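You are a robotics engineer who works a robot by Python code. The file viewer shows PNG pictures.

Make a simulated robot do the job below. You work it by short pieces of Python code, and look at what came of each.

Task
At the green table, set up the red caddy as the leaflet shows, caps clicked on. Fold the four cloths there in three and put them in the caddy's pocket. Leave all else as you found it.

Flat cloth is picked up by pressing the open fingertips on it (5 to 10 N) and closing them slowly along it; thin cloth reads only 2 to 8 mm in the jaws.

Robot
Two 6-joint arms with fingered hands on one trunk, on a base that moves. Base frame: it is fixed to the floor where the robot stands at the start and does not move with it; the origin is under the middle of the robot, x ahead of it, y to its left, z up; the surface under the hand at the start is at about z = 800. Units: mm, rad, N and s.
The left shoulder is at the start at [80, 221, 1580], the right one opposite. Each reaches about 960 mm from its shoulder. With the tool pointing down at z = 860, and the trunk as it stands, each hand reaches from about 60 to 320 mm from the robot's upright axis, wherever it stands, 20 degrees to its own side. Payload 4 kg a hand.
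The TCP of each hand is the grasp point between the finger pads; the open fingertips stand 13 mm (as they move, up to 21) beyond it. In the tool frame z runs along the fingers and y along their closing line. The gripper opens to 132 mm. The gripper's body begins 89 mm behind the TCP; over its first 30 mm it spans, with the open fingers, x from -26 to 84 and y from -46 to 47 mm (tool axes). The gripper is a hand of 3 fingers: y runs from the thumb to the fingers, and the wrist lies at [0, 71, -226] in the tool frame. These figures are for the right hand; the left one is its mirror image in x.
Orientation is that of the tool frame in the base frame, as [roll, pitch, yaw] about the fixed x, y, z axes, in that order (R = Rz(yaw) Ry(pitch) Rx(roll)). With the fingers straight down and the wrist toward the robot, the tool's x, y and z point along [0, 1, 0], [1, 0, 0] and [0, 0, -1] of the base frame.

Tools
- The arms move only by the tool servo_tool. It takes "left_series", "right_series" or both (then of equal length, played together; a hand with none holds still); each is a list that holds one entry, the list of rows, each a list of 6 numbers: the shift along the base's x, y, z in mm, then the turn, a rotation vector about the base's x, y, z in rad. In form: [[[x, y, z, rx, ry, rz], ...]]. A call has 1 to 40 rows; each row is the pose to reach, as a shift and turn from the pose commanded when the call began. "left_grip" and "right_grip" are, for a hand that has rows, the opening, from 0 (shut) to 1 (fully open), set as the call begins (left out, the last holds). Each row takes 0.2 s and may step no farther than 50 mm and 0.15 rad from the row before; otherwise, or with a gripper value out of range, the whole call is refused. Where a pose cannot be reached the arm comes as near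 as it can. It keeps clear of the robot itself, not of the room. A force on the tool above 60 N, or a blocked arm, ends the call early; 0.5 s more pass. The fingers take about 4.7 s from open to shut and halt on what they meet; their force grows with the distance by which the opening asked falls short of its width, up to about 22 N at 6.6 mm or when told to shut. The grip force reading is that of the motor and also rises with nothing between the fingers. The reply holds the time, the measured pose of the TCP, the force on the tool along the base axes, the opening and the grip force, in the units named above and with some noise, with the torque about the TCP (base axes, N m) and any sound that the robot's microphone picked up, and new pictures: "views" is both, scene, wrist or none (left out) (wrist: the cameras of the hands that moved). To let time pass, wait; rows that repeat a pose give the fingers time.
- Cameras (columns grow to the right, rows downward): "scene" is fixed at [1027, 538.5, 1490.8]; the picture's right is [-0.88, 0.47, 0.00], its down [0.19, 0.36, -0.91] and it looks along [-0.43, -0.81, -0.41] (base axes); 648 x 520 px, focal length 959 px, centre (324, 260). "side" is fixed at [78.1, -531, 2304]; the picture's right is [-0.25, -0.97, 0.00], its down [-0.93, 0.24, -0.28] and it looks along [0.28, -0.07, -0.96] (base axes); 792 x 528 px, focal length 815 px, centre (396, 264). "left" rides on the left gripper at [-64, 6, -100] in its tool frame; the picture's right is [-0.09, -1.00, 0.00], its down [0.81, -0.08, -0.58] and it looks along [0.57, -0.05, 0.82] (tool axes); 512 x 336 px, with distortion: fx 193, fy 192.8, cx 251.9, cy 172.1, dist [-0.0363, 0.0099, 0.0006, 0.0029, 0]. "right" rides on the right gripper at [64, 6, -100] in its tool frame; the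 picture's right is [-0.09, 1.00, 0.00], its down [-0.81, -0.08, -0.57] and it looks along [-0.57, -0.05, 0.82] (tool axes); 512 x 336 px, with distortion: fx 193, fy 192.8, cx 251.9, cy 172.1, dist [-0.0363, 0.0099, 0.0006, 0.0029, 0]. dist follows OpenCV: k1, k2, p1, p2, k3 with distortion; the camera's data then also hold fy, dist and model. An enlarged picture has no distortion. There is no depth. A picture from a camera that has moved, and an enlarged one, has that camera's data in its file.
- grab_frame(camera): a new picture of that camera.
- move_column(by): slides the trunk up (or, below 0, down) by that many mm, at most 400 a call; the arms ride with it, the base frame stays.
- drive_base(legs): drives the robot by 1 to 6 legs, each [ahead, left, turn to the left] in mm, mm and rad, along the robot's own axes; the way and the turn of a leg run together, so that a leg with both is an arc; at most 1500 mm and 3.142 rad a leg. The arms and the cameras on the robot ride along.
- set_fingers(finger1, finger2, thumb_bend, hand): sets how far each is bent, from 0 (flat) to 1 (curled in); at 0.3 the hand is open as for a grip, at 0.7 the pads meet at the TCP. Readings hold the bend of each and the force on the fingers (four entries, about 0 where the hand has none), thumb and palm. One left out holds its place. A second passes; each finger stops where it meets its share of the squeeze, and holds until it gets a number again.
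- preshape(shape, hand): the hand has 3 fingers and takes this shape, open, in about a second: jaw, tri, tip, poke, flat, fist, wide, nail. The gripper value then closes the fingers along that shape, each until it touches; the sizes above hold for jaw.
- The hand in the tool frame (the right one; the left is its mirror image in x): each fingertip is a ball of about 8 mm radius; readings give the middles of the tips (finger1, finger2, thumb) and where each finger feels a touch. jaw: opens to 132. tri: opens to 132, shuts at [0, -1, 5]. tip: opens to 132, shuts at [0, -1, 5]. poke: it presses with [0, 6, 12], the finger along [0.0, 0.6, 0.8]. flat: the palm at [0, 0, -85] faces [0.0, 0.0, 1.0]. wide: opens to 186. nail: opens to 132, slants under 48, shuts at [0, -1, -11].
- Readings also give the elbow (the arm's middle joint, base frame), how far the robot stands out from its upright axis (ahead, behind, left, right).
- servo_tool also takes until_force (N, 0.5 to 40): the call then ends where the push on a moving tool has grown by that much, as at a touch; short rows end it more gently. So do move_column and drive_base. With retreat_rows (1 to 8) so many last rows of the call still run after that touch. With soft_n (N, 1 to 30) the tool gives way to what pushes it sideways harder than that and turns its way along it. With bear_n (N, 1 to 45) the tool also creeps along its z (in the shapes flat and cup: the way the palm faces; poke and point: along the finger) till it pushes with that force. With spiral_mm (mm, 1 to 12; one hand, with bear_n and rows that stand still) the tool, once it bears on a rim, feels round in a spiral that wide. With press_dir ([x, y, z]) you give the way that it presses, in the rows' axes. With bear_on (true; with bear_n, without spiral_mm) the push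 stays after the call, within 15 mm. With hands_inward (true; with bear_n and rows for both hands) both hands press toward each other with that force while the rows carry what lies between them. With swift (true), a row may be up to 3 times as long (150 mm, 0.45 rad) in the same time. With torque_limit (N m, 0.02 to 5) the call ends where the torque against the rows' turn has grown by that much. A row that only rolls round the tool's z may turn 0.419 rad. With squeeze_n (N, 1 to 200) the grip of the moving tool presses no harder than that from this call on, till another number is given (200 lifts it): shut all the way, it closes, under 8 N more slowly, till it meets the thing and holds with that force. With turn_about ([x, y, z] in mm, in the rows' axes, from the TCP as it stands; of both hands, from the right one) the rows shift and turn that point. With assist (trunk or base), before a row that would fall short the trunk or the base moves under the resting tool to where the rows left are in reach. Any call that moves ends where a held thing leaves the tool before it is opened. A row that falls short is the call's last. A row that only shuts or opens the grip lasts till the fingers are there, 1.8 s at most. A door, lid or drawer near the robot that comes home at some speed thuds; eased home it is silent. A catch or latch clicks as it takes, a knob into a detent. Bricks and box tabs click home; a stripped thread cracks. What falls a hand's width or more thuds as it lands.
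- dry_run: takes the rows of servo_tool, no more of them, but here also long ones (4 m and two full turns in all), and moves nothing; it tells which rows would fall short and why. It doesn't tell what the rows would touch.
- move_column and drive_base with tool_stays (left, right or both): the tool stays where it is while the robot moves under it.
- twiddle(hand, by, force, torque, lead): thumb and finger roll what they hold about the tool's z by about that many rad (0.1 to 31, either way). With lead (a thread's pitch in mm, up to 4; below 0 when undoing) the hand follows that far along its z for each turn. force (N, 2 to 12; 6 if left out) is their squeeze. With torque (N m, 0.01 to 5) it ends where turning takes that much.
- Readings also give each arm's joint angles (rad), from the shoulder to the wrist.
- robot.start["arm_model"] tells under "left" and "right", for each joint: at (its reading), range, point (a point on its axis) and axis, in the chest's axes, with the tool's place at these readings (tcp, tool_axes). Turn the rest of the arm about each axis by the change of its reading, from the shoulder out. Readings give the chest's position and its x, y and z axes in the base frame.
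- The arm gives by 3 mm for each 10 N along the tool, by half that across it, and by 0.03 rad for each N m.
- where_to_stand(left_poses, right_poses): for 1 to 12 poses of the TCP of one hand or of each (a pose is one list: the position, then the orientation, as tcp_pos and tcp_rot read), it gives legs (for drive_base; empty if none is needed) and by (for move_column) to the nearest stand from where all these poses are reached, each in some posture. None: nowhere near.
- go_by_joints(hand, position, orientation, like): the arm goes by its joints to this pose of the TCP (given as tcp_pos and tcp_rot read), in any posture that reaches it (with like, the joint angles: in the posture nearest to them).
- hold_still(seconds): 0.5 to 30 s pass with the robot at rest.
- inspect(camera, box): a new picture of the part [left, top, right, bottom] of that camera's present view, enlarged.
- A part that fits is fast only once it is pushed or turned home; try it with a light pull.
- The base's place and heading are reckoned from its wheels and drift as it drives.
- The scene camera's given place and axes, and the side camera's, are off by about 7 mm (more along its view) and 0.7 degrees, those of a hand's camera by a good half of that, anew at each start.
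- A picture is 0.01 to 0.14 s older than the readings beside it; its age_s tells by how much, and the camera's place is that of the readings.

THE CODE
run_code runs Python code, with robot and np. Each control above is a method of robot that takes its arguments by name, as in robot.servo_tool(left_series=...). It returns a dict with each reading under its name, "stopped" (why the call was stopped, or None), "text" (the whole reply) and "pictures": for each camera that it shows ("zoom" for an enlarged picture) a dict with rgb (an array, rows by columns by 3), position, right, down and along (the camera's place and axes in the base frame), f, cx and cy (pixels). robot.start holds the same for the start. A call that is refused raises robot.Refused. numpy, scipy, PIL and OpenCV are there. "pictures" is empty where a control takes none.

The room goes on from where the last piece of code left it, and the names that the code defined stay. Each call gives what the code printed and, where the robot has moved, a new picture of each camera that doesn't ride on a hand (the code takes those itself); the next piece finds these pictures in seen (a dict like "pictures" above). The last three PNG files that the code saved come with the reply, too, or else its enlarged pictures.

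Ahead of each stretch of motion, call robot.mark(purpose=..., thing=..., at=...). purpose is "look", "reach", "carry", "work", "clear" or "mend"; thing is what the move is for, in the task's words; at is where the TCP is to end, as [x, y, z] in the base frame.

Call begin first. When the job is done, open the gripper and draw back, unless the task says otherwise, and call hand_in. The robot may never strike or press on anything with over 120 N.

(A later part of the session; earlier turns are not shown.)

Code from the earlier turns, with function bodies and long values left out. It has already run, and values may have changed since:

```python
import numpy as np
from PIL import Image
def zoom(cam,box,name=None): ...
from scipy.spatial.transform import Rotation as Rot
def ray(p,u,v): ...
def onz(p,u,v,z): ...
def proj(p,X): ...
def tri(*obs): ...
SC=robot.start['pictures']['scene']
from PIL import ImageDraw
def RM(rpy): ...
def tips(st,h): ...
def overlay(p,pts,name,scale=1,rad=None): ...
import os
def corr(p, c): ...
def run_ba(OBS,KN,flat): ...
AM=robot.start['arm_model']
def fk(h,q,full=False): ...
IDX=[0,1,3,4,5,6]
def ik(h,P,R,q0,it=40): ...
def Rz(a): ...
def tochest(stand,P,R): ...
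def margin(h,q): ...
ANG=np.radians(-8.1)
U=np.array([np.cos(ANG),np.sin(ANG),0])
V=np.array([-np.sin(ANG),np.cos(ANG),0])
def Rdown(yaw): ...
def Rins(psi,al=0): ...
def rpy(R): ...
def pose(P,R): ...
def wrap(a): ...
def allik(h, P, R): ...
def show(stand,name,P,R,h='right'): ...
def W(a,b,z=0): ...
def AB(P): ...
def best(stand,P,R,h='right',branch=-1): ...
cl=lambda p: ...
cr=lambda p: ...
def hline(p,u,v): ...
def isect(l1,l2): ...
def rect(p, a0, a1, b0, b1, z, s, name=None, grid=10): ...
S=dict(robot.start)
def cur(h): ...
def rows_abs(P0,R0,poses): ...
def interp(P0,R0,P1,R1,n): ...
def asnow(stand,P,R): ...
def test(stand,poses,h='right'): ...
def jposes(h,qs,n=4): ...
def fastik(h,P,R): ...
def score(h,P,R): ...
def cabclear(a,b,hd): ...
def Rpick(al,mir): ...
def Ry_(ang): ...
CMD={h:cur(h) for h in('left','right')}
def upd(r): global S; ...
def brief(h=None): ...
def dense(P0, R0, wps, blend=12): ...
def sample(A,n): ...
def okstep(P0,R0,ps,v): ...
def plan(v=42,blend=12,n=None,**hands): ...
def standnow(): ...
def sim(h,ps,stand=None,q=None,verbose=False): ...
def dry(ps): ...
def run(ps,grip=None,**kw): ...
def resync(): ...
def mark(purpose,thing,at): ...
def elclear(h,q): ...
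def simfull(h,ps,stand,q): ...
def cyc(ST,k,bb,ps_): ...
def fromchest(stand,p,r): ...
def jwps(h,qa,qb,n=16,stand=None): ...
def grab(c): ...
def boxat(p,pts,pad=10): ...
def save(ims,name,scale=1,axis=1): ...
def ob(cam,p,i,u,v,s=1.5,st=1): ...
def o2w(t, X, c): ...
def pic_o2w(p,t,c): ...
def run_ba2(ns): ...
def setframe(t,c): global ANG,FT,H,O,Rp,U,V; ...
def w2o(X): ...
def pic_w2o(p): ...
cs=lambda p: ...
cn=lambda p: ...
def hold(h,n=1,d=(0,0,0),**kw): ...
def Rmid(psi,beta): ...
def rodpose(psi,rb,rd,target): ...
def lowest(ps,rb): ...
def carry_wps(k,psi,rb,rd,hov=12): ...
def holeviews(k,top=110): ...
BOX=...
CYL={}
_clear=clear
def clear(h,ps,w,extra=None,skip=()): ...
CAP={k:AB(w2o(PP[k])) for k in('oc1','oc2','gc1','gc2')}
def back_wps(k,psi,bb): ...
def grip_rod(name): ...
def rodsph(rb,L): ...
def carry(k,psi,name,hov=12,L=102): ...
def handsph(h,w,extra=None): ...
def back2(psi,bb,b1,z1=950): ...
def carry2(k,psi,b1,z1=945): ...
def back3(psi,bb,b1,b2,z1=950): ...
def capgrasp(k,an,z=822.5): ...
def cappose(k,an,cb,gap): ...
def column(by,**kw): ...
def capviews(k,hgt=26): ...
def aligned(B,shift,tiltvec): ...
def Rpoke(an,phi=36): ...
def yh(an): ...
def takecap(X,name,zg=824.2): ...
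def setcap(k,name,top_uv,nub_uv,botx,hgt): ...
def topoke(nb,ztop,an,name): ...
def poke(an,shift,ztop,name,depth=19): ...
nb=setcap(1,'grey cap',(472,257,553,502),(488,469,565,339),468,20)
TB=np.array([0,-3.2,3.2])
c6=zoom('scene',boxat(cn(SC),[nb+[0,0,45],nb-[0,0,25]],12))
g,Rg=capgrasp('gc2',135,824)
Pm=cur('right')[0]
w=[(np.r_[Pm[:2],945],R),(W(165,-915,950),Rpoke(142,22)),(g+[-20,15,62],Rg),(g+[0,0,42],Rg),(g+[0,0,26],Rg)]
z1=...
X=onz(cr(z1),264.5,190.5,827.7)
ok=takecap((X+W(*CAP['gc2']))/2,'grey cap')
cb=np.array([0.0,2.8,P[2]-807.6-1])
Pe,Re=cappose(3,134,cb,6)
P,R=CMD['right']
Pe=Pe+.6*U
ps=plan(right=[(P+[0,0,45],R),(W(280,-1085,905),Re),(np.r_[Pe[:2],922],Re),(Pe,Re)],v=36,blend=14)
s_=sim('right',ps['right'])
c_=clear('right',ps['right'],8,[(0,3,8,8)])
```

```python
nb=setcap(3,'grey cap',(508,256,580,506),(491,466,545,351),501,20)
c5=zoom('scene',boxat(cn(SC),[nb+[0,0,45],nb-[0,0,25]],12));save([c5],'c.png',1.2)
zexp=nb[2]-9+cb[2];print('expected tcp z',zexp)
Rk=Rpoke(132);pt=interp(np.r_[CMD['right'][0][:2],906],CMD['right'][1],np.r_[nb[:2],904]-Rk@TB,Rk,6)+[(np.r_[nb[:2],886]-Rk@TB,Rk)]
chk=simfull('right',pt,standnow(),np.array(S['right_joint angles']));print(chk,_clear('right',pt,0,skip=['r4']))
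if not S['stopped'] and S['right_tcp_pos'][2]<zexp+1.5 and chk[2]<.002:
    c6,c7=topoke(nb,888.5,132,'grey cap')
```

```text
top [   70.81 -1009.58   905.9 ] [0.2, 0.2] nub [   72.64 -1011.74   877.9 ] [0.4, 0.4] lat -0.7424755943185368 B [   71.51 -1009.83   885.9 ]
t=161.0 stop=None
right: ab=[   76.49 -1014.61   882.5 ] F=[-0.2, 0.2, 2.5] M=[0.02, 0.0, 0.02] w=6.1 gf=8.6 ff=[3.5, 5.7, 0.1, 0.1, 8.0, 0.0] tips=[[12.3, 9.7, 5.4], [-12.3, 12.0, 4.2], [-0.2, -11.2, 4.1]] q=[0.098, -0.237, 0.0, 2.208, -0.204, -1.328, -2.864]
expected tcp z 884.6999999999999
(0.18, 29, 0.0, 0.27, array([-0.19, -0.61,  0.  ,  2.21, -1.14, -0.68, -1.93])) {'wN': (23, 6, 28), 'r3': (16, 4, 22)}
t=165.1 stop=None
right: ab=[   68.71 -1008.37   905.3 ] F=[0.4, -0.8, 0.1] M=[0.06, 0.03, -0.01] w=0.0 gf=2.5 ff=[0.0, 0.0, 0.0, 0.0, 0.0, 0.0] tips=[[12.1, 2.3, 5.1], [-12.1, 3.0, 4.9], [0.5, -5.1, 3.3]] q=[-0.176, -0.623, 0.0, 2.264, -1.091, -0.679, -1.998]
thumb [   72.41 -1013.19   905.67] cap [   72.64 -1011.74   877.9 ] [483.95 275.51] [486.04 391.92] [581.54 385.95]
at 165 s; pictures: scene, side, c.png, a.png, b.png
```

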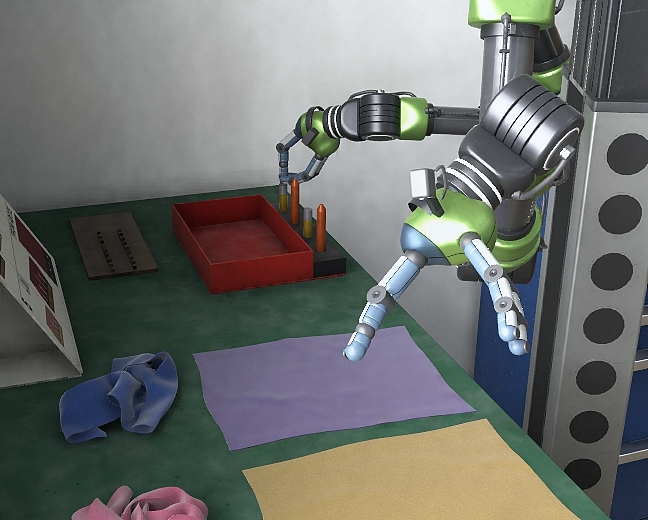

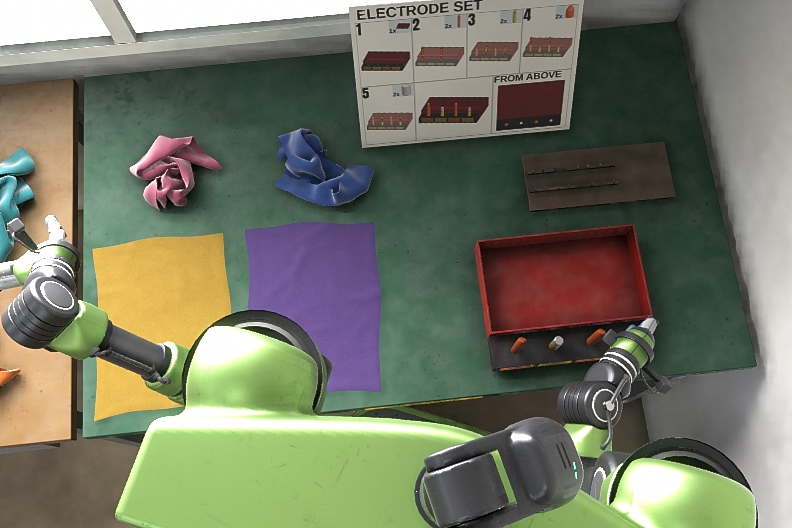

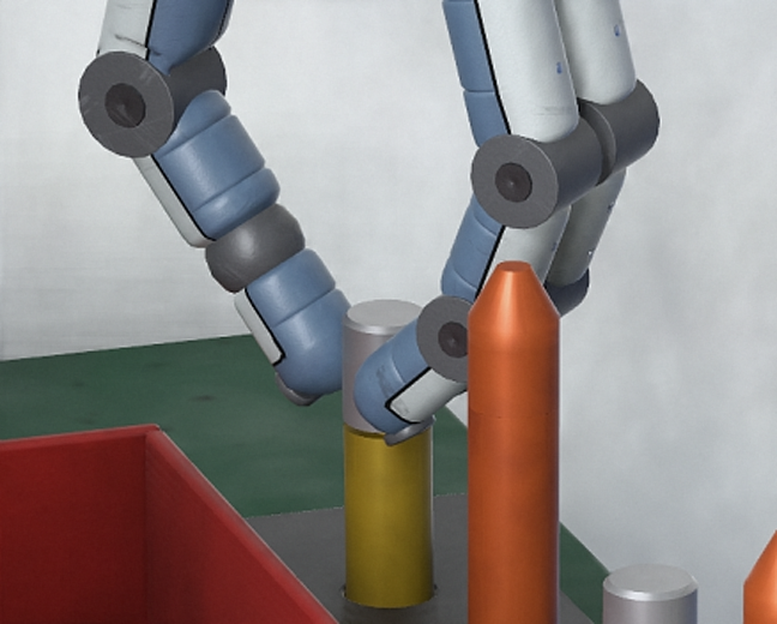

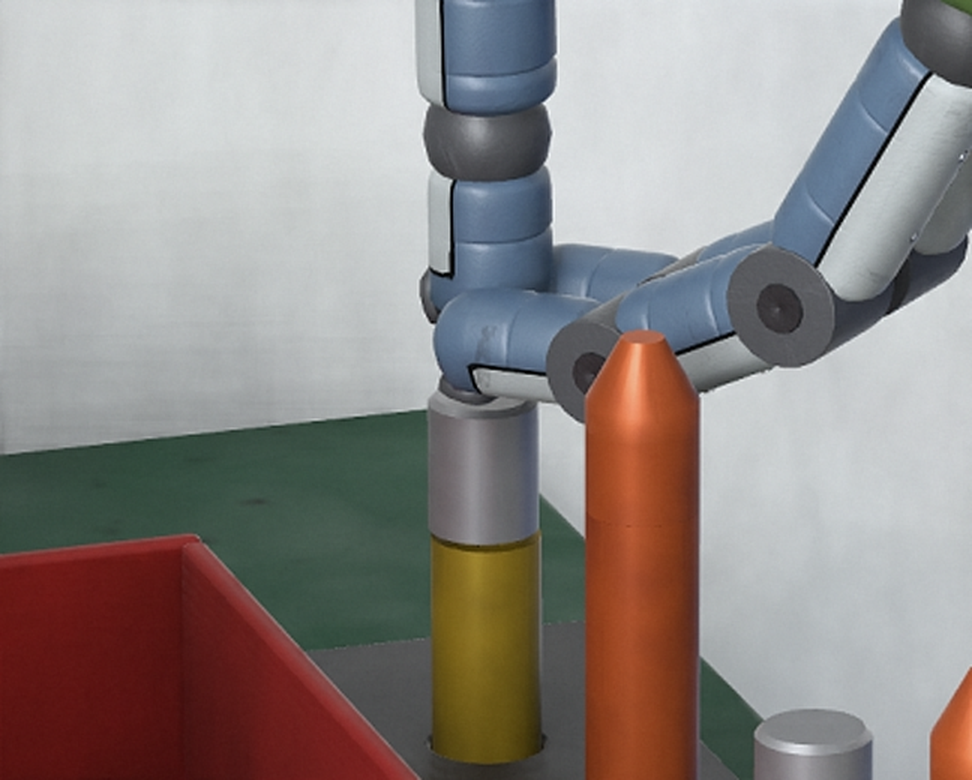

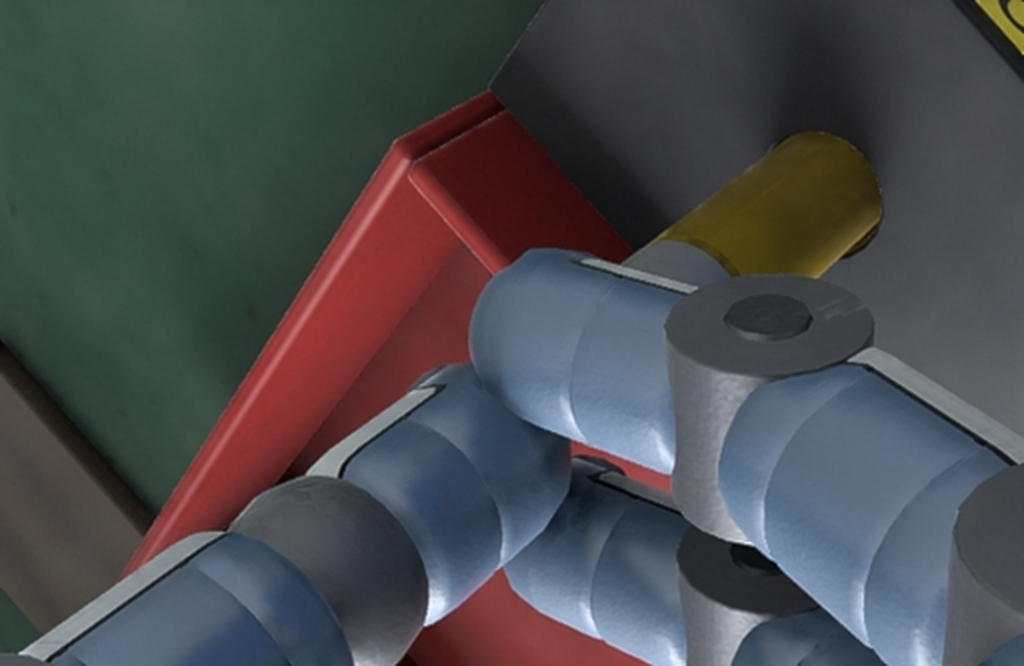

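```python
poke(132,0.8*U+.3*V,888,'grey cap')
c6=zoom('scene',boxat(cn(SC),[nb+[0,0,45],nb-[0,0,25]],12));save([c6],'a.png',1.3)
```

```text
t=167.6 stop=None
right: ab=[   69.73 -1007.01   892.1 ] F=[-2.4, 3.5, 15.5] M=[-0.01, -0.03, -0.01] w=0.0 gf=4.9 ff=[10.6, 16.7, 0.0, 0.1, 0.0, 0.1] tips=[[11.4, -1.4, 2.1], [-11.7, -3.3, 1.1], [-0.9, -7.2, 2.9]] q=[-0.182, -0.618, 0.0, 2.217, -1.15, -0.663, -1.925]
heard: snap
at 168 s; pictures: scene, side, a.png
```

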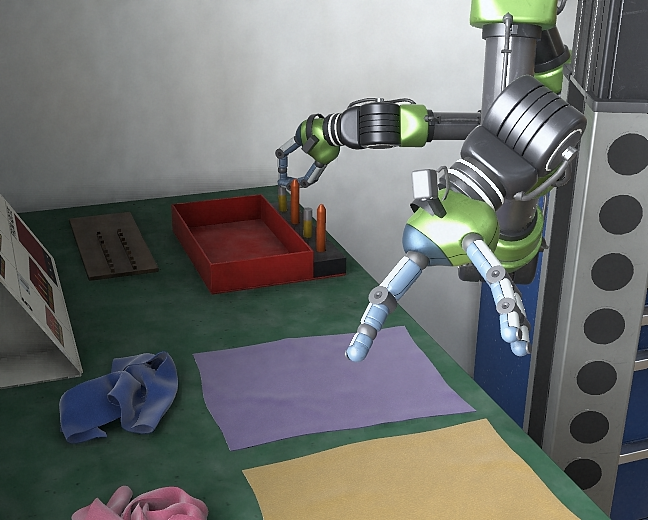

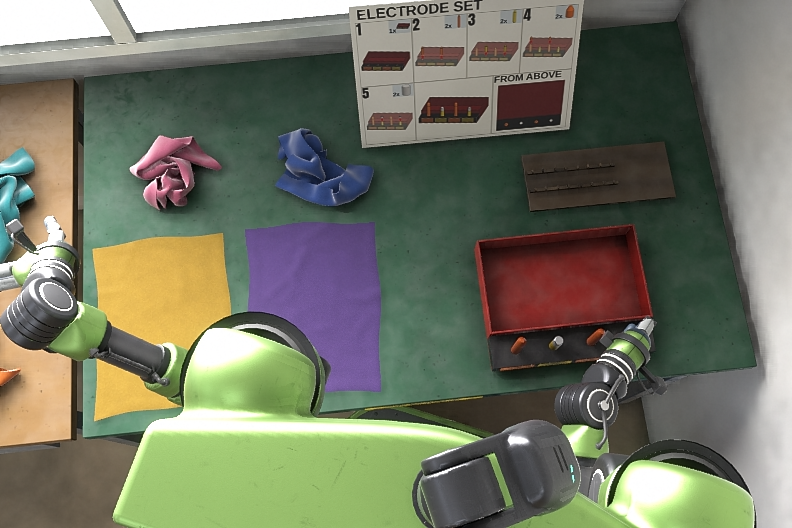

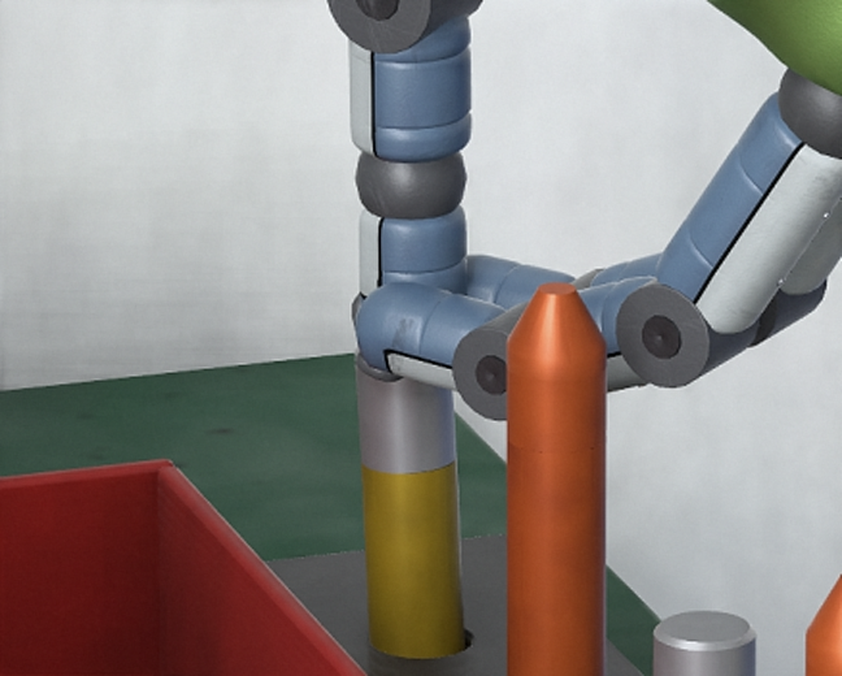

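```python
import time
k1=zoom('side',[115,120,235,220]);k2=zoom('side',[265,118,385,218]);k3=zoom('scene',[50,335,190,455])
save([k1],'a.png',1.5);save([k2],'b.png',1.5);save([k3],'c.png',1.6)
```

```text
at 168 s; pictures: a.png, b.png, c.png
```

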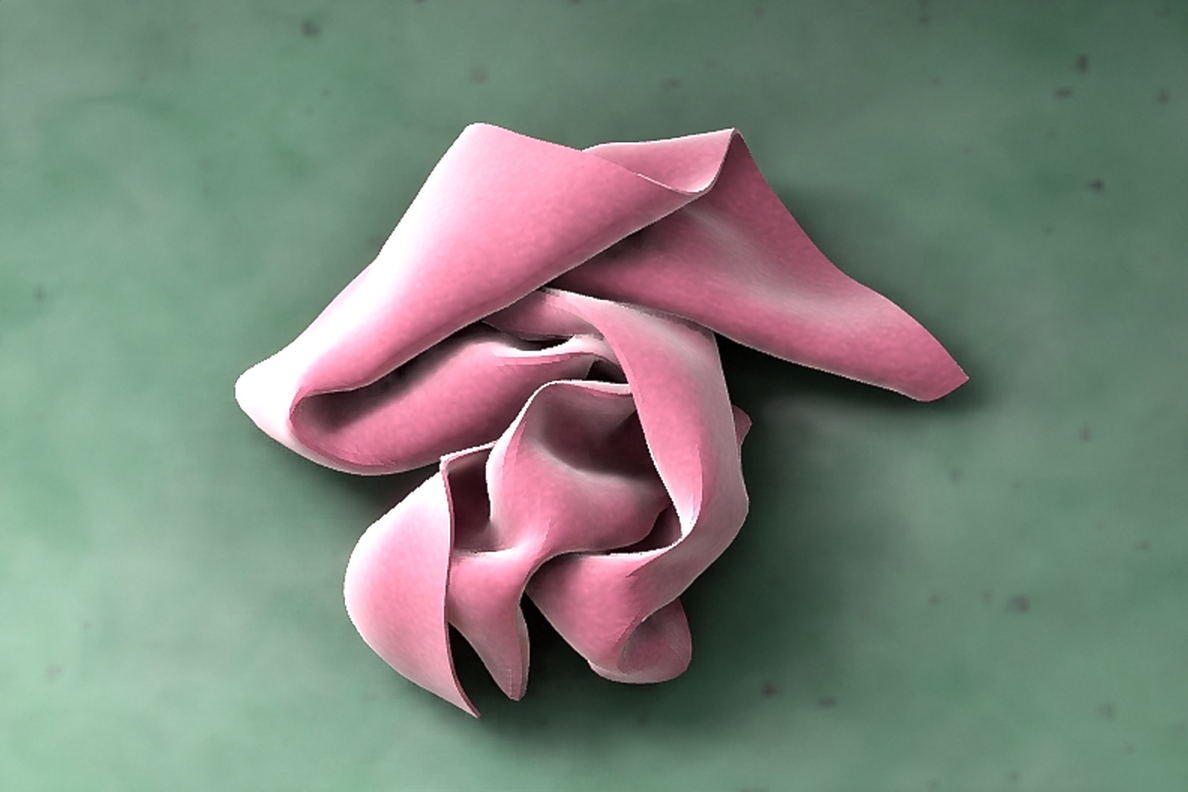

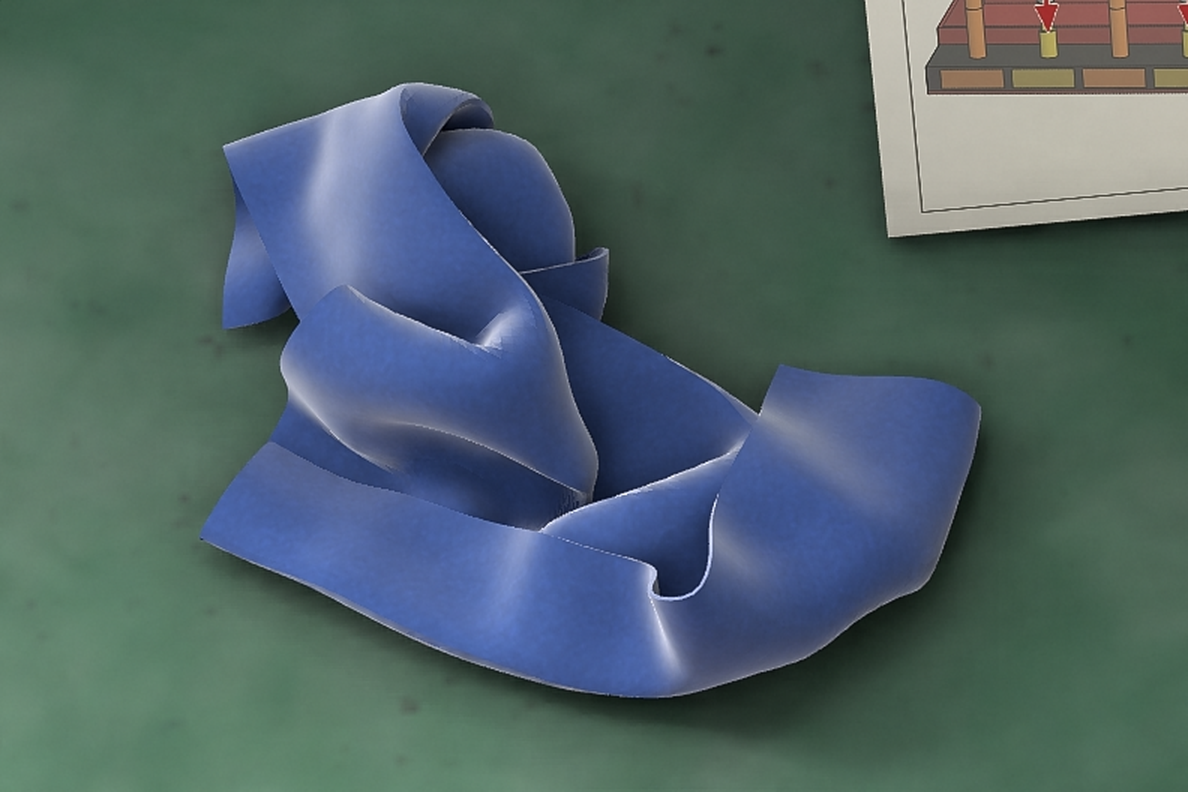

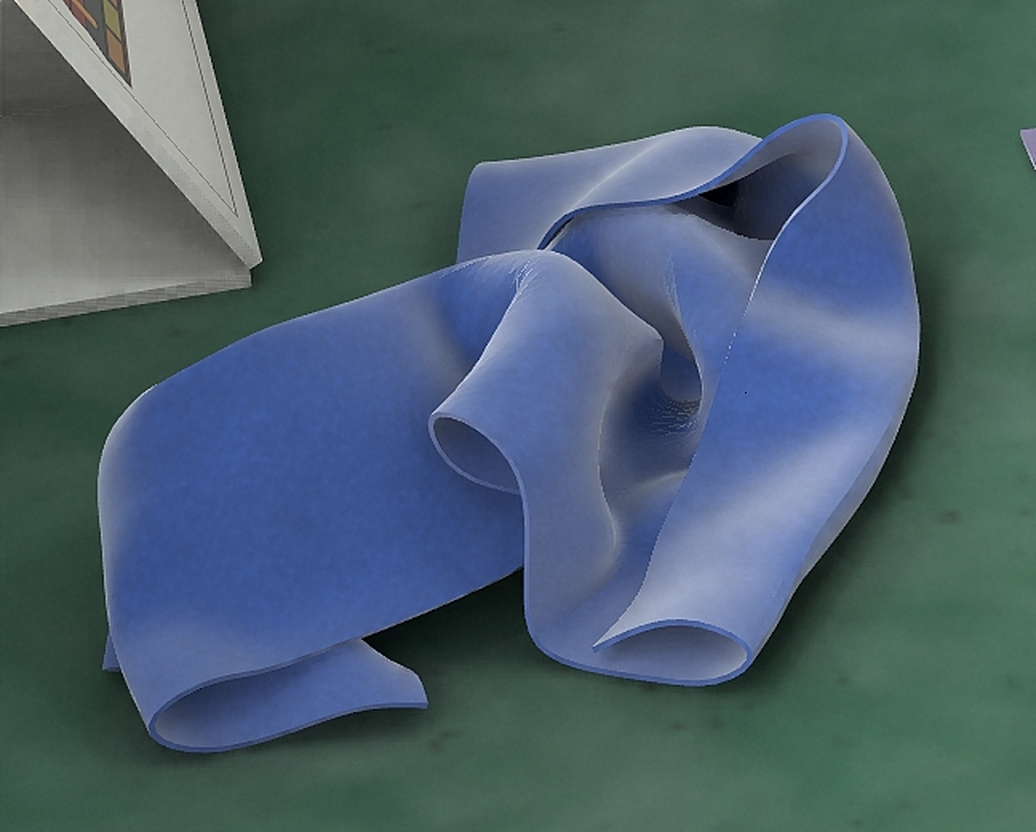

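```python
def simlay(path,Lf,ell=15.,h=6.,mu=.6,speed=70.,ang=None):
    # path: list of (a,z) of the pinch; chain hangs straight at the start; floor z=0
    N=int(round(Lf/h));hh=Lf/N/ell;pts=np.array(path,float)/ell
    x=pts[0]+np.c_[np.zeros(N+1),-hh*np.arange(N+1)];v=np.zeros_like(x)
    tu=np.sqrt(ell/9810);sp=speed/ell*tu;seg=np.r_[0,np.cumsum(np.linalg.norm(np.diff(pts,axis=0),axis=1))]
    dt=.006;T=seg[-1]/sp+15;out=[];k=1500.;nx=0
    for i in range(int(T/dt)):
        s=min(seg[-1],i*dt*sp);x[0]=np.interp(s,seg,pts[:,0]),np.interp(s,seg,pts[:,1]);v[0]=0
        d=x[1:]-x[:-1];l=np.sqrt((d*d).sum(1));t=d/l[:,None]
        f=np.zeros_like(x);ft=t*(k*(l/hh-1)+3*((v[1:]-v[:-1])*t).sum(1))[:,None];f[:-1]+=ft;f[1:]-=ft
        th=np.arctan2(t[:-1,0]*t[1:,1]-t[:-1,1]*t[1:,0],(t[:-1]*t[1:]).sum(1));M=np.r_[0,th/hh,0]
        n=np.c_[-t[:,1],t[:,0]]*((M[1:]-M[:-1])/l)[:,None];f[1:]+=n;f[:-1]-=n
        v+=dt*(f/hh-[0,1]-.25*v);v[0]=0
        c=x[:,1]+dt*v[:,1]<0;dn=np.where(c,-x[:,1]/dt-v[:,1],0);v[:,1]+=dn
        v[:,0]-=np.sign(v[:,0])*np.minimum(np.abs(v[:,0]),mu*dn);x+=dt*v
        if nx<len(seg) and s>=seg[nx]: out.append(x.copy()*ell);nx+=1
    out.append(x*ell);return out,Lf/N
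def folds(x,h):
    d=np.diff(x[::-1,0]);xr=x[::-1];i1=np.argmax(xr[:int(len(xr)*.62),0]);i2=i1+np.argmin(xr[i1:,0])
    return dict(free=xr[0,0].round(),f1=(xr[i1,0].round(),round(i1*h)),f2=(xr[i2,0].round(),round(i2*h)),end=xr[-1].round())
def drawsim(outs,name):
    im=Image.new('RGB',(1300,620),'white');d=ImageDraw.Draw(im)
    for j,out in enumerate(outs):
        for x in out: d.line([(80+j*430+2*a,600-2*z) for a,z in x],fill=(0,0,0) if x is out[-1] else (120,150,255))
    im.save(name)
t0=time.time();outs=[]
for ell in (12,16,22):
    Lf=280;path=[(-12,Lf+8),(0,Lf-2),(110,Lf-108),(-5,Lf-215),(45,12)]
    o,h=simlay(path,Lf,ell,h=ell*.45);outs.append(o);print(ell,folds(o[-1],h),round(time.time()-t0))
drawsim(outs,'a.png')
```

```text
12 {'free': np.float64(-11.0), 'f1': (np.float64(106.0), 118), 'f2': (np.float64(2.0), 232), 'end': array([45., 12.])} 2
16 {'free': np.float64(-24.0), 'f1': (np.float64(97.0), 122), 'f2': (np.float64(1.0), 230), 'end': array([45., 12.])} 3
22 {'free': np.float64(-22.0), 'f1': (np.float64(96.0), 120), 'f2': (np.float64(2.0), 230), 'end': array([45., 12.])} 4
at 168 s; pictures: a.png
```

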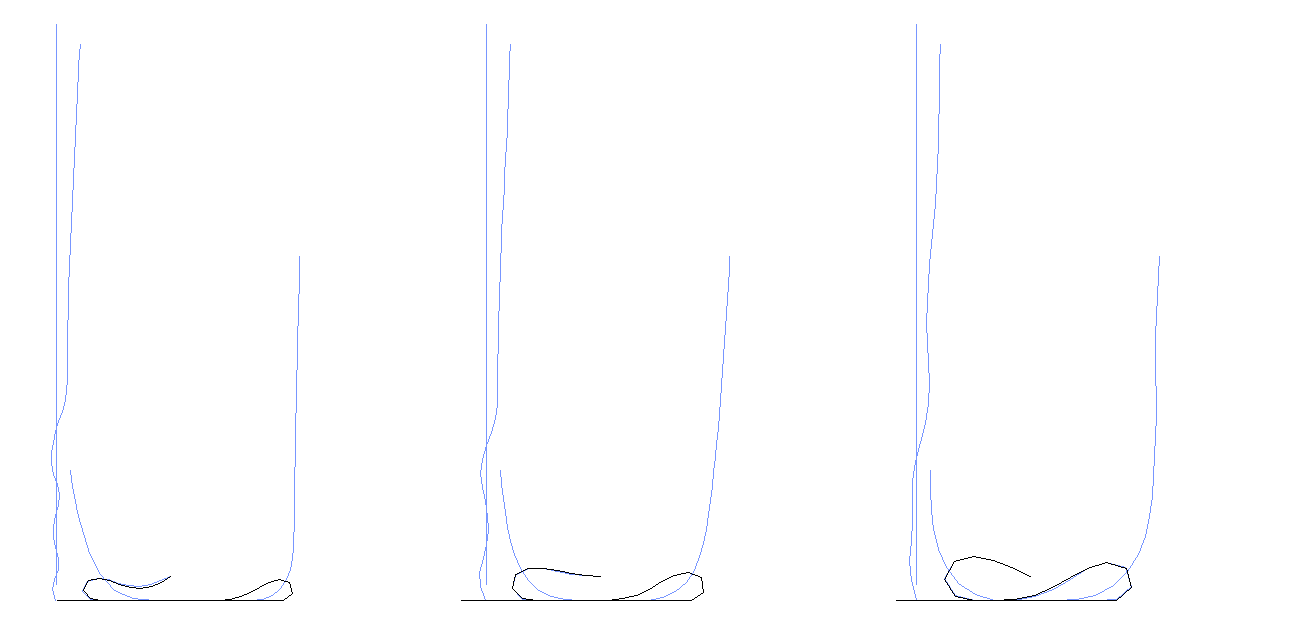

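```python
ZER={h:fk(h,np.zeros(7),True) for h in('left','right')}
print(ZER['left'][3].round(1))
def Ry3(a): c,s=np.cos(a),np.sin(a);return np.array([[c,0,s],[0,1,0],[-s,0,c]])
def Rz3(a): c,s=np.cos(a),np.sin(a);return np.array([[c,-s,0],[s,c,0],[0,0,1.]])
RG={h:np.array(AM[h]['range']) for h in AM}
def aik(h,P,R):
    p0,R0z,pts,ax=ZER[h];sh=pts[1];wt=R0z.T@(pts[5]-p0)
    d=P+R@wt-sh;D=np.linalg.norm(d);l1,l2=376.9,344.1
    if D>l1+l2-1 or D<150: return []
    yaw=np.arctan2(d[1],d[0]);r=np.hypot(d[0],d[1])
    g=np.arctan2(r,-d[2]);a=np.arccos((l1*l1+D*D-l2*l2)/(2*l1*D));b=np.pi-np.arccos((l1*l1+l2*l2-D*D)/(2*l1*l2))
    q1=g-a-.1035;q3=b+.1035+.1085
    M=(Rz3(yaw)@Ry3(-(q1+q3))).T@R@R0z.T
    be=np.arccos(np.clip(M[2,2],-1,1));al=np.arctan2(M[1,2],M[0,2]);ga=np.arctan2(M[2,1],-M[2,0])
    el=sh+l1*np.array([np.cos(yaw)*np.sin(g-a),np.sin(yaw)*np.sin(g-a),-np.cos(g-a)])
    out=[]
    for A_,B_,G_ in ((al,be,ga),(wrap(al+np.pi),-be,wrap(ga+np.pi))):
        q=np.array([yaw*np.sign(ax[0][2]),q1,0,q3,A_*np.sign(ax[4][2]),-B_,G_*np.sign(ax[6][2])])
        m=min(np.minimum(q-RG[h][:,0],RG[h][:,1]-q)[IDX].min(),(719-D)/80,max(el[0]-10,abs(el[1])-185)/150,(r-20)/200)
        out.append((m,q,el))
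    return out
for h in('left','right'): print(S[h+'_joint angles'],[o[1] for o in aik(h,*tochest(standnow(),*cur(h)))])
def Rg_(yang,pitch=0,roll=0):
    # tool down with y along yang, then pitched (fingers away from robot) and rolled (fingers to the left), table axes
    return Rot.from_rotvec(U*np.radians(roll)).as_matrix()@Rot.from_rotvec(-V*np.radians(pitch)).as_matrix()@Ry_(yang)
print(Rg_(0,30,0)[:,2]@U,Rg_(0,0,30)[:,2]@V)
def mg(h,stand,P,R,br=0):
    o=aik(h,*tochest(stand,P,R));return o[br][0] if o else -1
KEY=[(135,1160),(135,1095),(235,990),(130,880),(205,830)]
BH={'left':-803,'right':-1005}
res=[]
for fam in (0,180):
  for a,b,hd in [(-203,-597,-23),(-230,-560,-15),(-260,-520,-10),(-300,-500,-20),(-340,-480,-30),(-260,-520,-30),(-200,-560,-40),(-300,-480,0),(-400,-460,-20)]:
    p=W(a,b)
    for z in (1380,1440,1500,1560):
        st_=(p[0],p[1],ANG+np.radians(hd),z);row={}
        for h in('left','right'):
            ms=[]
            for j,(ka,kz) in enumerate(KEY):
                pits=[(0,20,40,60,80),(0,20,40,60,80),(0,20,40,60),(0,15,30),(0,15,30)][j]
                ms.append(max((mg(h,st_,W(ka,BH[h],kz),Rg_(fam+dy,pi,ro)),pi,ro,dy) for pi in pits for ro in (-30,-15,0,15) for dy in (-20,0,20)))
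            row[h]=ms
        res.append((round(min(m[0] for h in row for m in row[h]),2),fam,a,b,hd,z,{h:[(round(float(m[0]),2),)+m[1:] for m in row[h]] for h in row}))
res.sort(key=lambda x:-x[0])
for fam in (0,180):
    for r_ in [r for r in res if r[1]==fam][:5]: print(r_)
```

```text
[[-0.  0.  1.]
 [ 0. -1.  0.]
 [ 0.  0.  0.]
 [ 0. -1.  0.]
 [-0.  0.  1.]
 [ 0. -1.  0.]
 [-0.  0.  1.]]
[1.511, 0.15, 0.0, 2.253, 0.71, -1.754, 1.098] [array([ 1.51,  0.15,  0.  ,  2.24,  0.71, -1.75,  1.1 ]), array([ 1.51,  0.15,  0.  ,  2.24, -2.43,  1.75, -2.05])]
[-0.182, -0.618, 0.0, 2.217, -1.15, -0.663, -1.925] [array([-0.2 , -0.62,  0.  ,  2.22, -1.17, -0.68, -1.91]), array([-0.2 , -0.62,  0.  ,  2.22,  1.97,  0.68,  1.24])]
0.49999999999999994 0.49999999999999994
(np.float64(0.43), 0, -260, -520, -30, 1500, {'left': [(0.54, 80, -30, 20), (0.6, 80, -15, 20), (0.73, 60, -15, 20), (0.67, 30, -15, 20), (0.89, 30, -15, 20)], 'right': [(0.43, 80, 15, 20), (0.49, 80, 15, 20), (0.83, 60, -15, 20), (0.56, 30, -30, 20), (0.67, 30, -15, 20)]})
(np.float64(0.42), 0, -300, -500, -20, 1500, {'left': [(0.71, 80, -30, 20), (0.76, 80, -15, 20), (0.94, 60, -30, 0), (0.84, 30, -30, 20), (0.65, 30, -30, 20)], 'right': [(0.42, 80, 15, 20), (0.55, 80, 15, 20), (0.86, 60, -30, 20), (0.58, 30, -30, 20), (0.64, 30, -15, 20)]})
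(np.float64(0.4), 0, -400, -460, -20, 1380, {'left': [(0.7, 80, -30, 20), (0.84, 80, -30, 20), (0.94, 60, -30, 20), (0.72, 30, -30, 20), (0.67, 30, -30, 20)], 'right': [(0.5, 80, -15, 20), (0.58, 80, -15, 20), (0.78, 60, -30, 20), (0.4, 30, -30, 20), (0.46, 30, -30, -20)]})
(np.float64(0.39), 0, -200, -560, -40, 1560, {'left': [(0.51, 80, -30, 20), (0.53, 80, -30, 20), (0.54, 60, -30, 20), (0.58, 15, 0, 20), (0.72, 30, 0, 20)], 'right': [(0.39, 80, 15, 0), (0.42, 80, 15, -20), (0.85, 60, 0, 20), (0.64, 30, -30, 20), (0.4, 30, -15, 20)]})
(np.float64(0.37), 0, -340, -480, -30, 1380, {'left': [(0.5, 80, -30, 20), (0.59, 80, -30, 20), (0.76, 60, -30, 20), (0.7, 30, -30, 20), (0.77, 30, -30, 20)], 'right': [(0.42, 80, -15, 20), (0.5, 80, -15, 20), (0.74, 60, -30, 20), (0.37, 30, -30, 20), (0.53, 30, -30, 20)]})
(np.float64(0.8), 180, -400, -460, -20, 1380, {'left': [(0.94, 80, 0, -20), (0.96, 60, -15, -20), (1.17, 40, -30, -20), (1.07, 30, -15, -20), (0.86, 15, -30, -20)], 'right': [(0.8, 80, -15, 20), (0.91, 80, -30, 0), (1.18, 60, -30, 0), (1.02, 30, -15, 20), (1.0, 30, -30, 0)]})
(np.float64(0.73), 180, -340, -480, -30, 1440, {'left': [(0.88, 80, 0, -20), (0.87, 80, 15, -20), (1.03, 40, -15, -20), (0.91, 15, -15, -20), (1.13, 0, -30, 0)], 'right': [(0.84, 80, 0, 20), (0.86, 60, 15, 20), (1.15, 40, -15, 20), (1.08, 15, -30, 20), (0.73, 30, -15, -20)]})
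(np.float64(0.71), 180, -340, -480, -30, 1380, {'left': [(0.86, 80, 15, 0), (0.87, 80, 0, -20), (1.03, 60, 0, -20), (0.88, 15, -15, -20), (1.05, 30, -15, -20)], 'right': [(0.71, 80, -15, 20), (0.85, 80, 0, 20), (1.17, 60, 15, 0), (0.96, 30, -15, 20), (1.23, 30, -30, 0)]})
(np.float64(0.64), 180, -300, -500, -20, 1500, {'left': [(0.77, 60, -15, -20), (0.79, 40, -15, -20), (1.04, 20, -30, 0), (0.97, 15, 0, -20), (0.68, 0, -30, -20)], 'right': [(0.64, 60, 15, 20), (0.73, 40, 15, 20), (1.04, 40, 0, 20), (0.94, 0, -15, 20), (0.91, 15, -30, 20)]})
(np.float64(0.61), 180, -300, -500, -20, 1440, {'left': [(0.77, 60, -15, -20), (0.77, 60, -15, -20), (1.01, 40, -15, -20), (0.88, 30, 0, -20), (1.16, 0, -30, 0)], 'right': [(0.61, 80, -30, 20), (0.63, 60, 15, 20), (1.0, 60, 15, 20), (0.85, 0, -30, 20), (1.15, 15, -15, 20)]})
at 168 s; pictures: none, as the robot has not moved
```

```python
LAY=[(250,1165,65),(250,1090,60),(155,995,45),(270,885,25),(185,835,12)]
PICK={'purple':{'left':(60,-325),'right':(55,-520)},'yellow':{'left':(55,-50),'right':(55,-243)}}
res=[]
for a in range(-420,-199,30):
  for b in range(-600,-379,30):
    for hd in range(-40,11,10):
      if cabclear(a,b,hd)<55: continue
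      p=W(a,b);s3=(p[0],p[1],ANG+np.radians(hd))
      lay={}
      for z in range(1380,1581,40):
          lay[z]=[max((min(mg(h,(*s3,z),W(ka,BH[h],kz),Rg_(dy,pi,ro)) for ka,kz,pi in LAY),ro,dy) for ro in (-20,0) for dy in (0,15)) for h in('left','right')]
      zl=max(lay,key=lambda z:min(x[0] for x in lay[z]));ml=min(x[0] for x in lay[zl])
      if ml<.1: continue
      pk={}
      for n,c in PICK.items():
          v={z:min(mg(h,(*s3,z),W(*c[h],815),Rg_(0)) for h in c) for z in range(1300,1581,20)};zb=max(v,key=v.get);pk[n]=(round(float(v[zb]),2),zb)
      res.append((round(float(min(ml,pk['purple'][0],pk['yellow'][0])),2),a,b,hd,zl,[(round(float(x[0]),2),)+x[1:] for x in lay[zl]],pk))
res.sort(key=lambda x:-x[0])
for r_ in res[:10]: print(r_)
print();res.sort(key=lambda x:-min(x[5][0][0],x[5][1][0],x[6]['purple'][0]))
for r_ in res[:8]: print(r_)
print(AB([*standnow()[:2],0]),np.degrees(standnow()[2]-ANG))
```

```text
(0.15, -210, -390, -30, 1460, [(0.43, -20, 15), (0.43, -20, 15)], {'purple': (0.18, 1580), 'yellow': (0.15, 1500)})
(0.14, -210, -390, -10, 1420, [(0.19, -20, 15), (0.26, -20, 15)], {'purple': (0.16, 1580), 'yellow': (0.14, 1560)})
(0.12, -210, -390, -20, 1460, [(0.29, -20, 15), (0.4, -20, 15)], {'purple': (0.16, 1580), 'yellow': (0.12, 1520)})
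(0.11, -210, -480, 10, 1420, [(0.27, -20, 15), (0.13, -20, 15)], {'purple': (0.14, 1580), 'yellow': (0.11, 1540)})
(0.11, -210, -450, 0, 1420, [(0.36, -20, 15), (0.19, -20, 15)], {'purple': (0.16, 1580), 'yellow': (0.11, 1540)})
(0.11, -210, -420, -10, 1420, [(0.43, -20, 15), (0.23, -20, 15)], {'purple': (0.18, 1580), 'yellow': (0.11, 1540)})
(0.1, -210, -420, -30, 1460, [(0.4, -20, 15), (0.38, -20, 15)], {'purple': (0.1, 1580), 'yellow': (0.13, 1480)})
(0.1, -210, -420, -20, 1460, [(0.46, -20, 15), (0.35, -20, 15)], {'purple': (0.18, 1580), 'yellow': (0.1, 1500)})
(0.09, -210, -480, 0, 1460, [(0.33, -20, 15), (0.21, -20, 15)], {'purple': (0.14, 1580), 'yellow': (0.09, 1520)})
(0.08, -240, -390, -10, 1380, [(0.27, -20, 15), (0.17, -20, 15)], {'purple': (0.16, 1580), 'yellow': (0.08, 1540)})

(0.05, -240, -390, -30, 1420, [(0.37, -20, 15), (0.35, -20, 15)], {'purple': (0.2, 1580), 'yellow': (0.05, 1480)})
(-0.11, -210, -540, -40, 1500, [(0.3, -20, 15), (0.36, -20, 15)], {'purple': (0.2, 1540), 'yellow': (-0.11, 1300)})
(-1.0, -210, -600, -40, 1540, [(0.25, -20, 0), (0.21, -20, 0)], {'purple': (0.2, 1520), 'yellow': (-1.0, 1300)})
(0.08, -210, -450, -20, 1500, [(0.49, -20, 15), (0.41, -20, 15)], {'purple': (0.19, 1580), 'yellow': (0.08, 1480)})
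(0.15, -210, -390, -30, 1460, [(0.43, -20, 15), (0.43, -20, 15)], {'purple': (0.18, 1580), 'yellow': (0.15, 1500)})
(0.11, -210, -420, -10, 1420, [(0.43, -20, 15), (0.23, -20, 15)], {'purple': (0.18, 1580), 'yellow': (0.11, 1540)})
(0.1, -210, -420, -20, 1460, [(0.46, -20, 15), (0.35, -20, 15)], {'purple': (0.18, 1580), 'yellow': (0.1, 1500)})
(0.06, -240, -390, -20, 1420, [(0.42, -20, 15), (0.31, -20, 15)], {'purple': (0.18, 1580), 'yellow': (0.06, 1520)})
[-201.17 -599.19    0.  ] -22.71121579391179
at 168 s; pictures: none, as the robot has not moved
```

```python
for a,b,hd in [(-210,-430,-20),(-200,-440,-22.7),(-200,-420,-22.7),(-190,-440,-15)]:
  p=W(a,b);s3=(p[0],p[1],ANG+np.radians(hd));print(a,b,hd)
  for z in (1480,1510,1540,1570):
    print('  ',z,{n:[round(float(mg(h,(*s3,z),W(*c[h],815),Rg_(0))),2) for h in c] for n,c in PICK.items()},[[round(float(mg(h,(*s3,z),W(ka,BH[h],kz),Rg_(10,pi,-15))),2) for ka,kz,pi in LAY] for h in('left','right')])
m1=zoom('scene',[180,310,490,470]);m2=zoom('side',[80,210,400,430])
A_=rect(cn(m1),0,400,-600,0,801.3,2,'a.png',50);B_=rect(cs(s3_:=s3) if False else cs(m2),0,400,-600,0,801.3,2,'b.png',50)
```

```text
-210 -430 -20
   1480 {'purple': [-0.07, -0.12], 'yellow': [0.06, 0.28]} [[0.36, 0.49, 0.55, 0.53, 0.34], [0.31, 0.43, 0.41, 0.41, 0.33]]
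   1510 {'purple': [0.01, -0.03], 'yellow': [0.14, 0.05]} [[0.43, 0.57, 0.63, 0.32, 0.11], [0.39, 0.51, 0.5, 0.5, 0.42]]
   1540 {'purple': [0.09, 0.06], 'yellow': [0.21, -1.0]} [[0.51, 0.65, 0.72, 0.09, -1.0], [0.48, 0.6, 0.58, 0.51, 0.35]]
   1570 {'purple': [0.17, 0.16], 'yellow': [0.29, -1.0]} [[0.58, 0.73, 0.81, -1.0, -1.0], [0.57, 0.68, 0.62, 0.27, 0.09]]
-200 -440 -22.7
   1480 {'purple': [-0.06, -0.11], 'yellow': [0.11, 0.21]} [[0.33, 0.46, 0.52, 0.65, 0.58], [0.3, 0.42, 0.41, 0.4, 0.32]]
   1510 {'purple': [0.02, -0.03], 'yellow': [0.18, -1.0]} [[0.4, 0.53, 0.61, 0.56, 0.34], [0.39, 0.51, 0.49, 0.49, 0.41]]
   1540 {'purple': [0.1, 0.07], 'yellow': [0.26, -1.0]} [[0.47, 0.61, 0.69, 0.33, 0.09], [0.48, 0.59, 0.58, 0.55, 0.39]]
   1570 {'purple': [0.18, 0.17], 'yellow': [0.34, -1.0]} [[0.55, 0.69, 0.78, 0.09, -1.0], [0.56, 0.68, 0.59, 0.3, 0.13]]
-200 -420 -22.7
   1480 {'purple': [-0.04, -0.13], 'yellow': [0.09, 0.25]} [[0.35, 0.48, 0.55, 0.6, 0.4], [0.32, 0.43, 0.42, 0.43, 0.35]]
   1510 {'purple': [0.04, -0.04], 'yellow': [0.16, 0.11]} [[0.42, 0.56, 0.63, 0.39, 0.17], [0.4, 0.52, 0.5, 0.52, 0.44]]
   1540 {'purple': [0.12, 0.05], 'yellow': [0.24, -1.0]} [[0.49, 0.63, 0.72, 0.16, -1.0], [0.48, 0.6, 0.59, 0.45, 0.3]]
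   1570 {'purple': [0.2, 0.15], 'yellow': [0.32, -1.0]} [[0.57, 0.72, 0.81, -1.0, -1.0], [0.57, 0.69, 0.67, 0.21, 0.03]]
-190 -440 -15
   1480 {'purple': [-0.06, -0.1], 'yellow': [0.07, 0.27]} [[0.36, 0.49, 0.55, 0.53, 0.34], [0.28, 0.41, 0.42, 0.38, 0.31]]
   1510 {'purple': [0.02, -0.02], 'yellow': [0.14, 0.2]} [[0.43, 0.57, 0.63, 0.32, 0.1], [0.37, 0.49, 0.45, 0.46, 0.39]]
   1540 {'purple': [0.1, 0.07], 'yellow': [0.22, -1.0]} [[0.51, 0.65, 0.72, 0.09, -1.0], [0.46, 0.58, 0.43, 0.55, 0.48]]
   1570 {'purple': [0.18, 0.16], 'yellow': [0.3, -1.0]} [[0.58, 0.73, 0.76, -1.0, -1.0], [0.54, 0.66, 0.43, 0.63, 0.42]]
at 168 s; pictures: a.png, b.png
```

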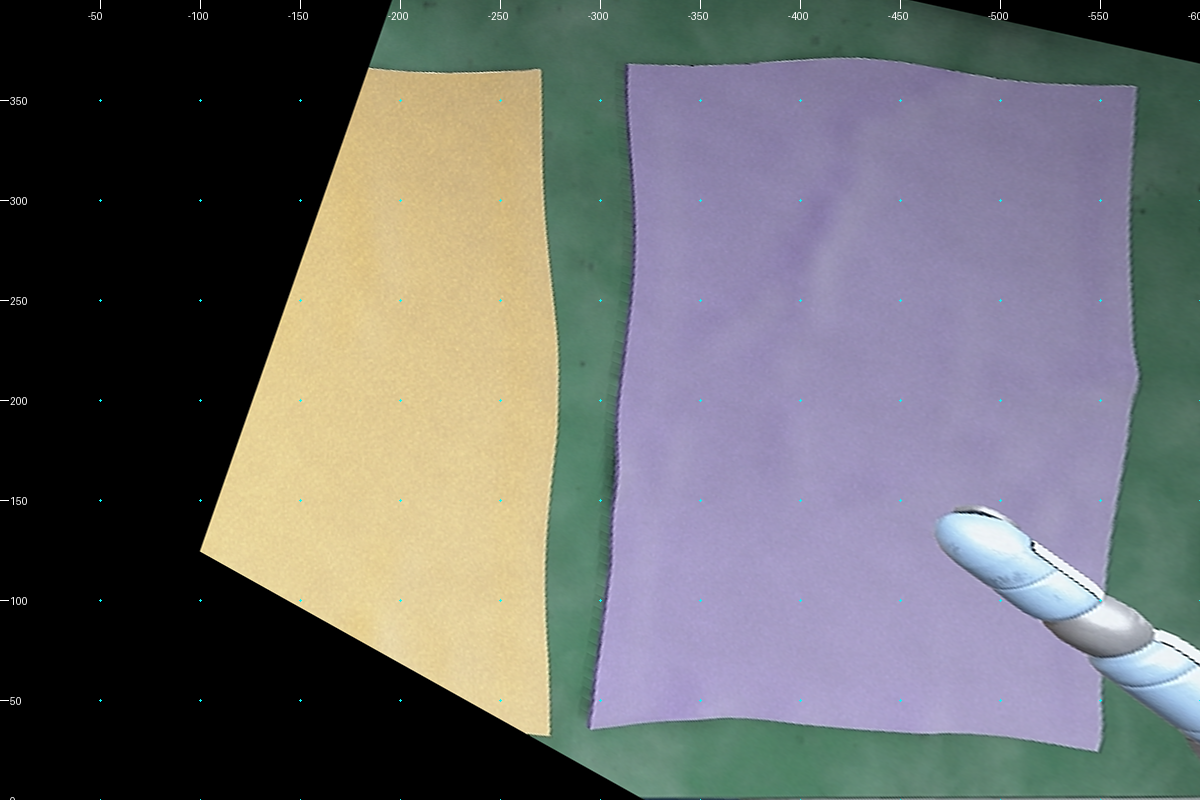

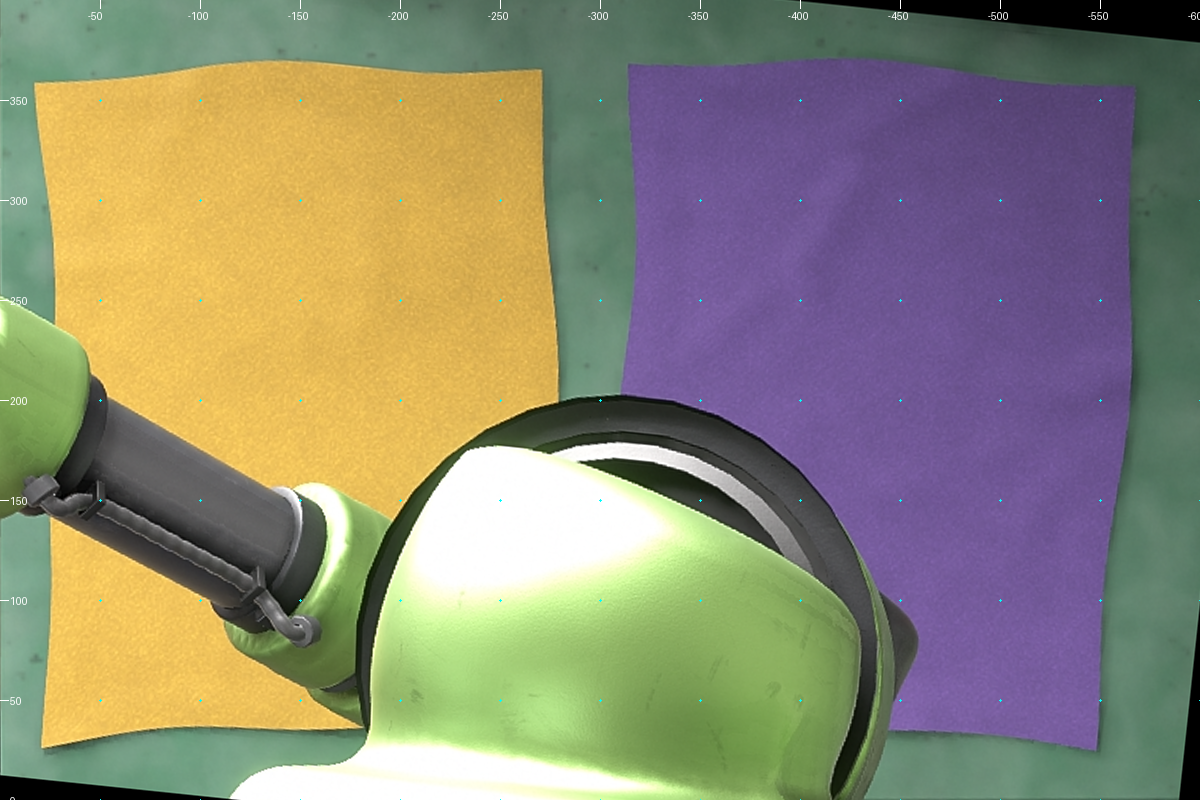

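```python
import inspect as _i
p1=grab('scene');p2=grab('side');pl=grab('left');pr=grab('right')
save([p1],'a.png',1.6);save([p2],'b.png',1.6);save([pl,pr],'c.png',1.3)
brief()
print(LAY,PICK,BH)
print(BOX,CYL)
```

```text
t=167.6 stop=None
left: ab=[ 263.42    1.43 1097.9 ] F=[-1.2, -0.1, -0.6] M=[0.02, -0.2, -0.04] w=131.9 gf=0.0 ff=[0.0, 0.0, 0.0, 0.1, 0.0, 0.0] tips=[[-12.2, 73.4, 4.6], [12.5, 74.1, 5.0], [0.2, -75.1, 4.0]] q=[1.511, 0.15, 0.0, 2.253, 0.71, -1.754, 1.098]
right: ab=[   69.73 -1007.01   892.1 ] F=[-2.4, 3.5, 15.5] M=[-0.01, -0.03, -0.01] w=0.0 gf=4.9 ff=[10.6, 16.7, 0.0, 0.1, 0.0, 0.1] tips=[[11.4, -1.4, 2.1], [-11.7, -3.3, 1.1], [-0.9, -7.2, 2.9]] q=[-0.182, -0.618, 0.0, 2.217, -1.15, -0.663, -1.925]
heard: snap
[(250, 1165, 65), (250, 1090, 60), (155, 995, 45), (270, 885, 25), (185, 835, 12)] {'purple': {'left': (60, -325), 'right': (55, -520)}, 'yellow': {'left': (55, -50), 'right': (55, -243)}} {'left': -803, 'right': -1005}
{'table': (0, 730, -1248, 0, 760, 800), 'block': (46, 100, -1055, -754, 800, 835), 'wN': (99, 104, -1055, -754, 800, 855.5), 'wF': (277, 282, -1055, -754, 800, 855.5), 'wL': (99, 282, -759, -754, 800, 855.5), 'wR': (99, 282, -1055, -1050, 800, 855.5), 'wall': (-2000, 2000, -1400, -1270, 0, 3000), 'cab': (-1300, -535, -1270, -790, 0, 985), 'tray': (346, 466, -1162, -873, 800, 807.5)} {'r1': (np.float64(72.42220171045376), np.float64(-802.0780240557907), 921, 8), 'r3': (np.float64(73.095689430897), np.float64(-940.6272081540394), 921, 8), 'r2': (np.float64(71.678594196234), np.float64(-871.9141683355602), 887, 8), 'r4': (np.float64(72.83251113057904), np.float64(-1010.8292109452055), 879, 8)}
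at 168 s; pictures: a.png, b.png, c.png
```

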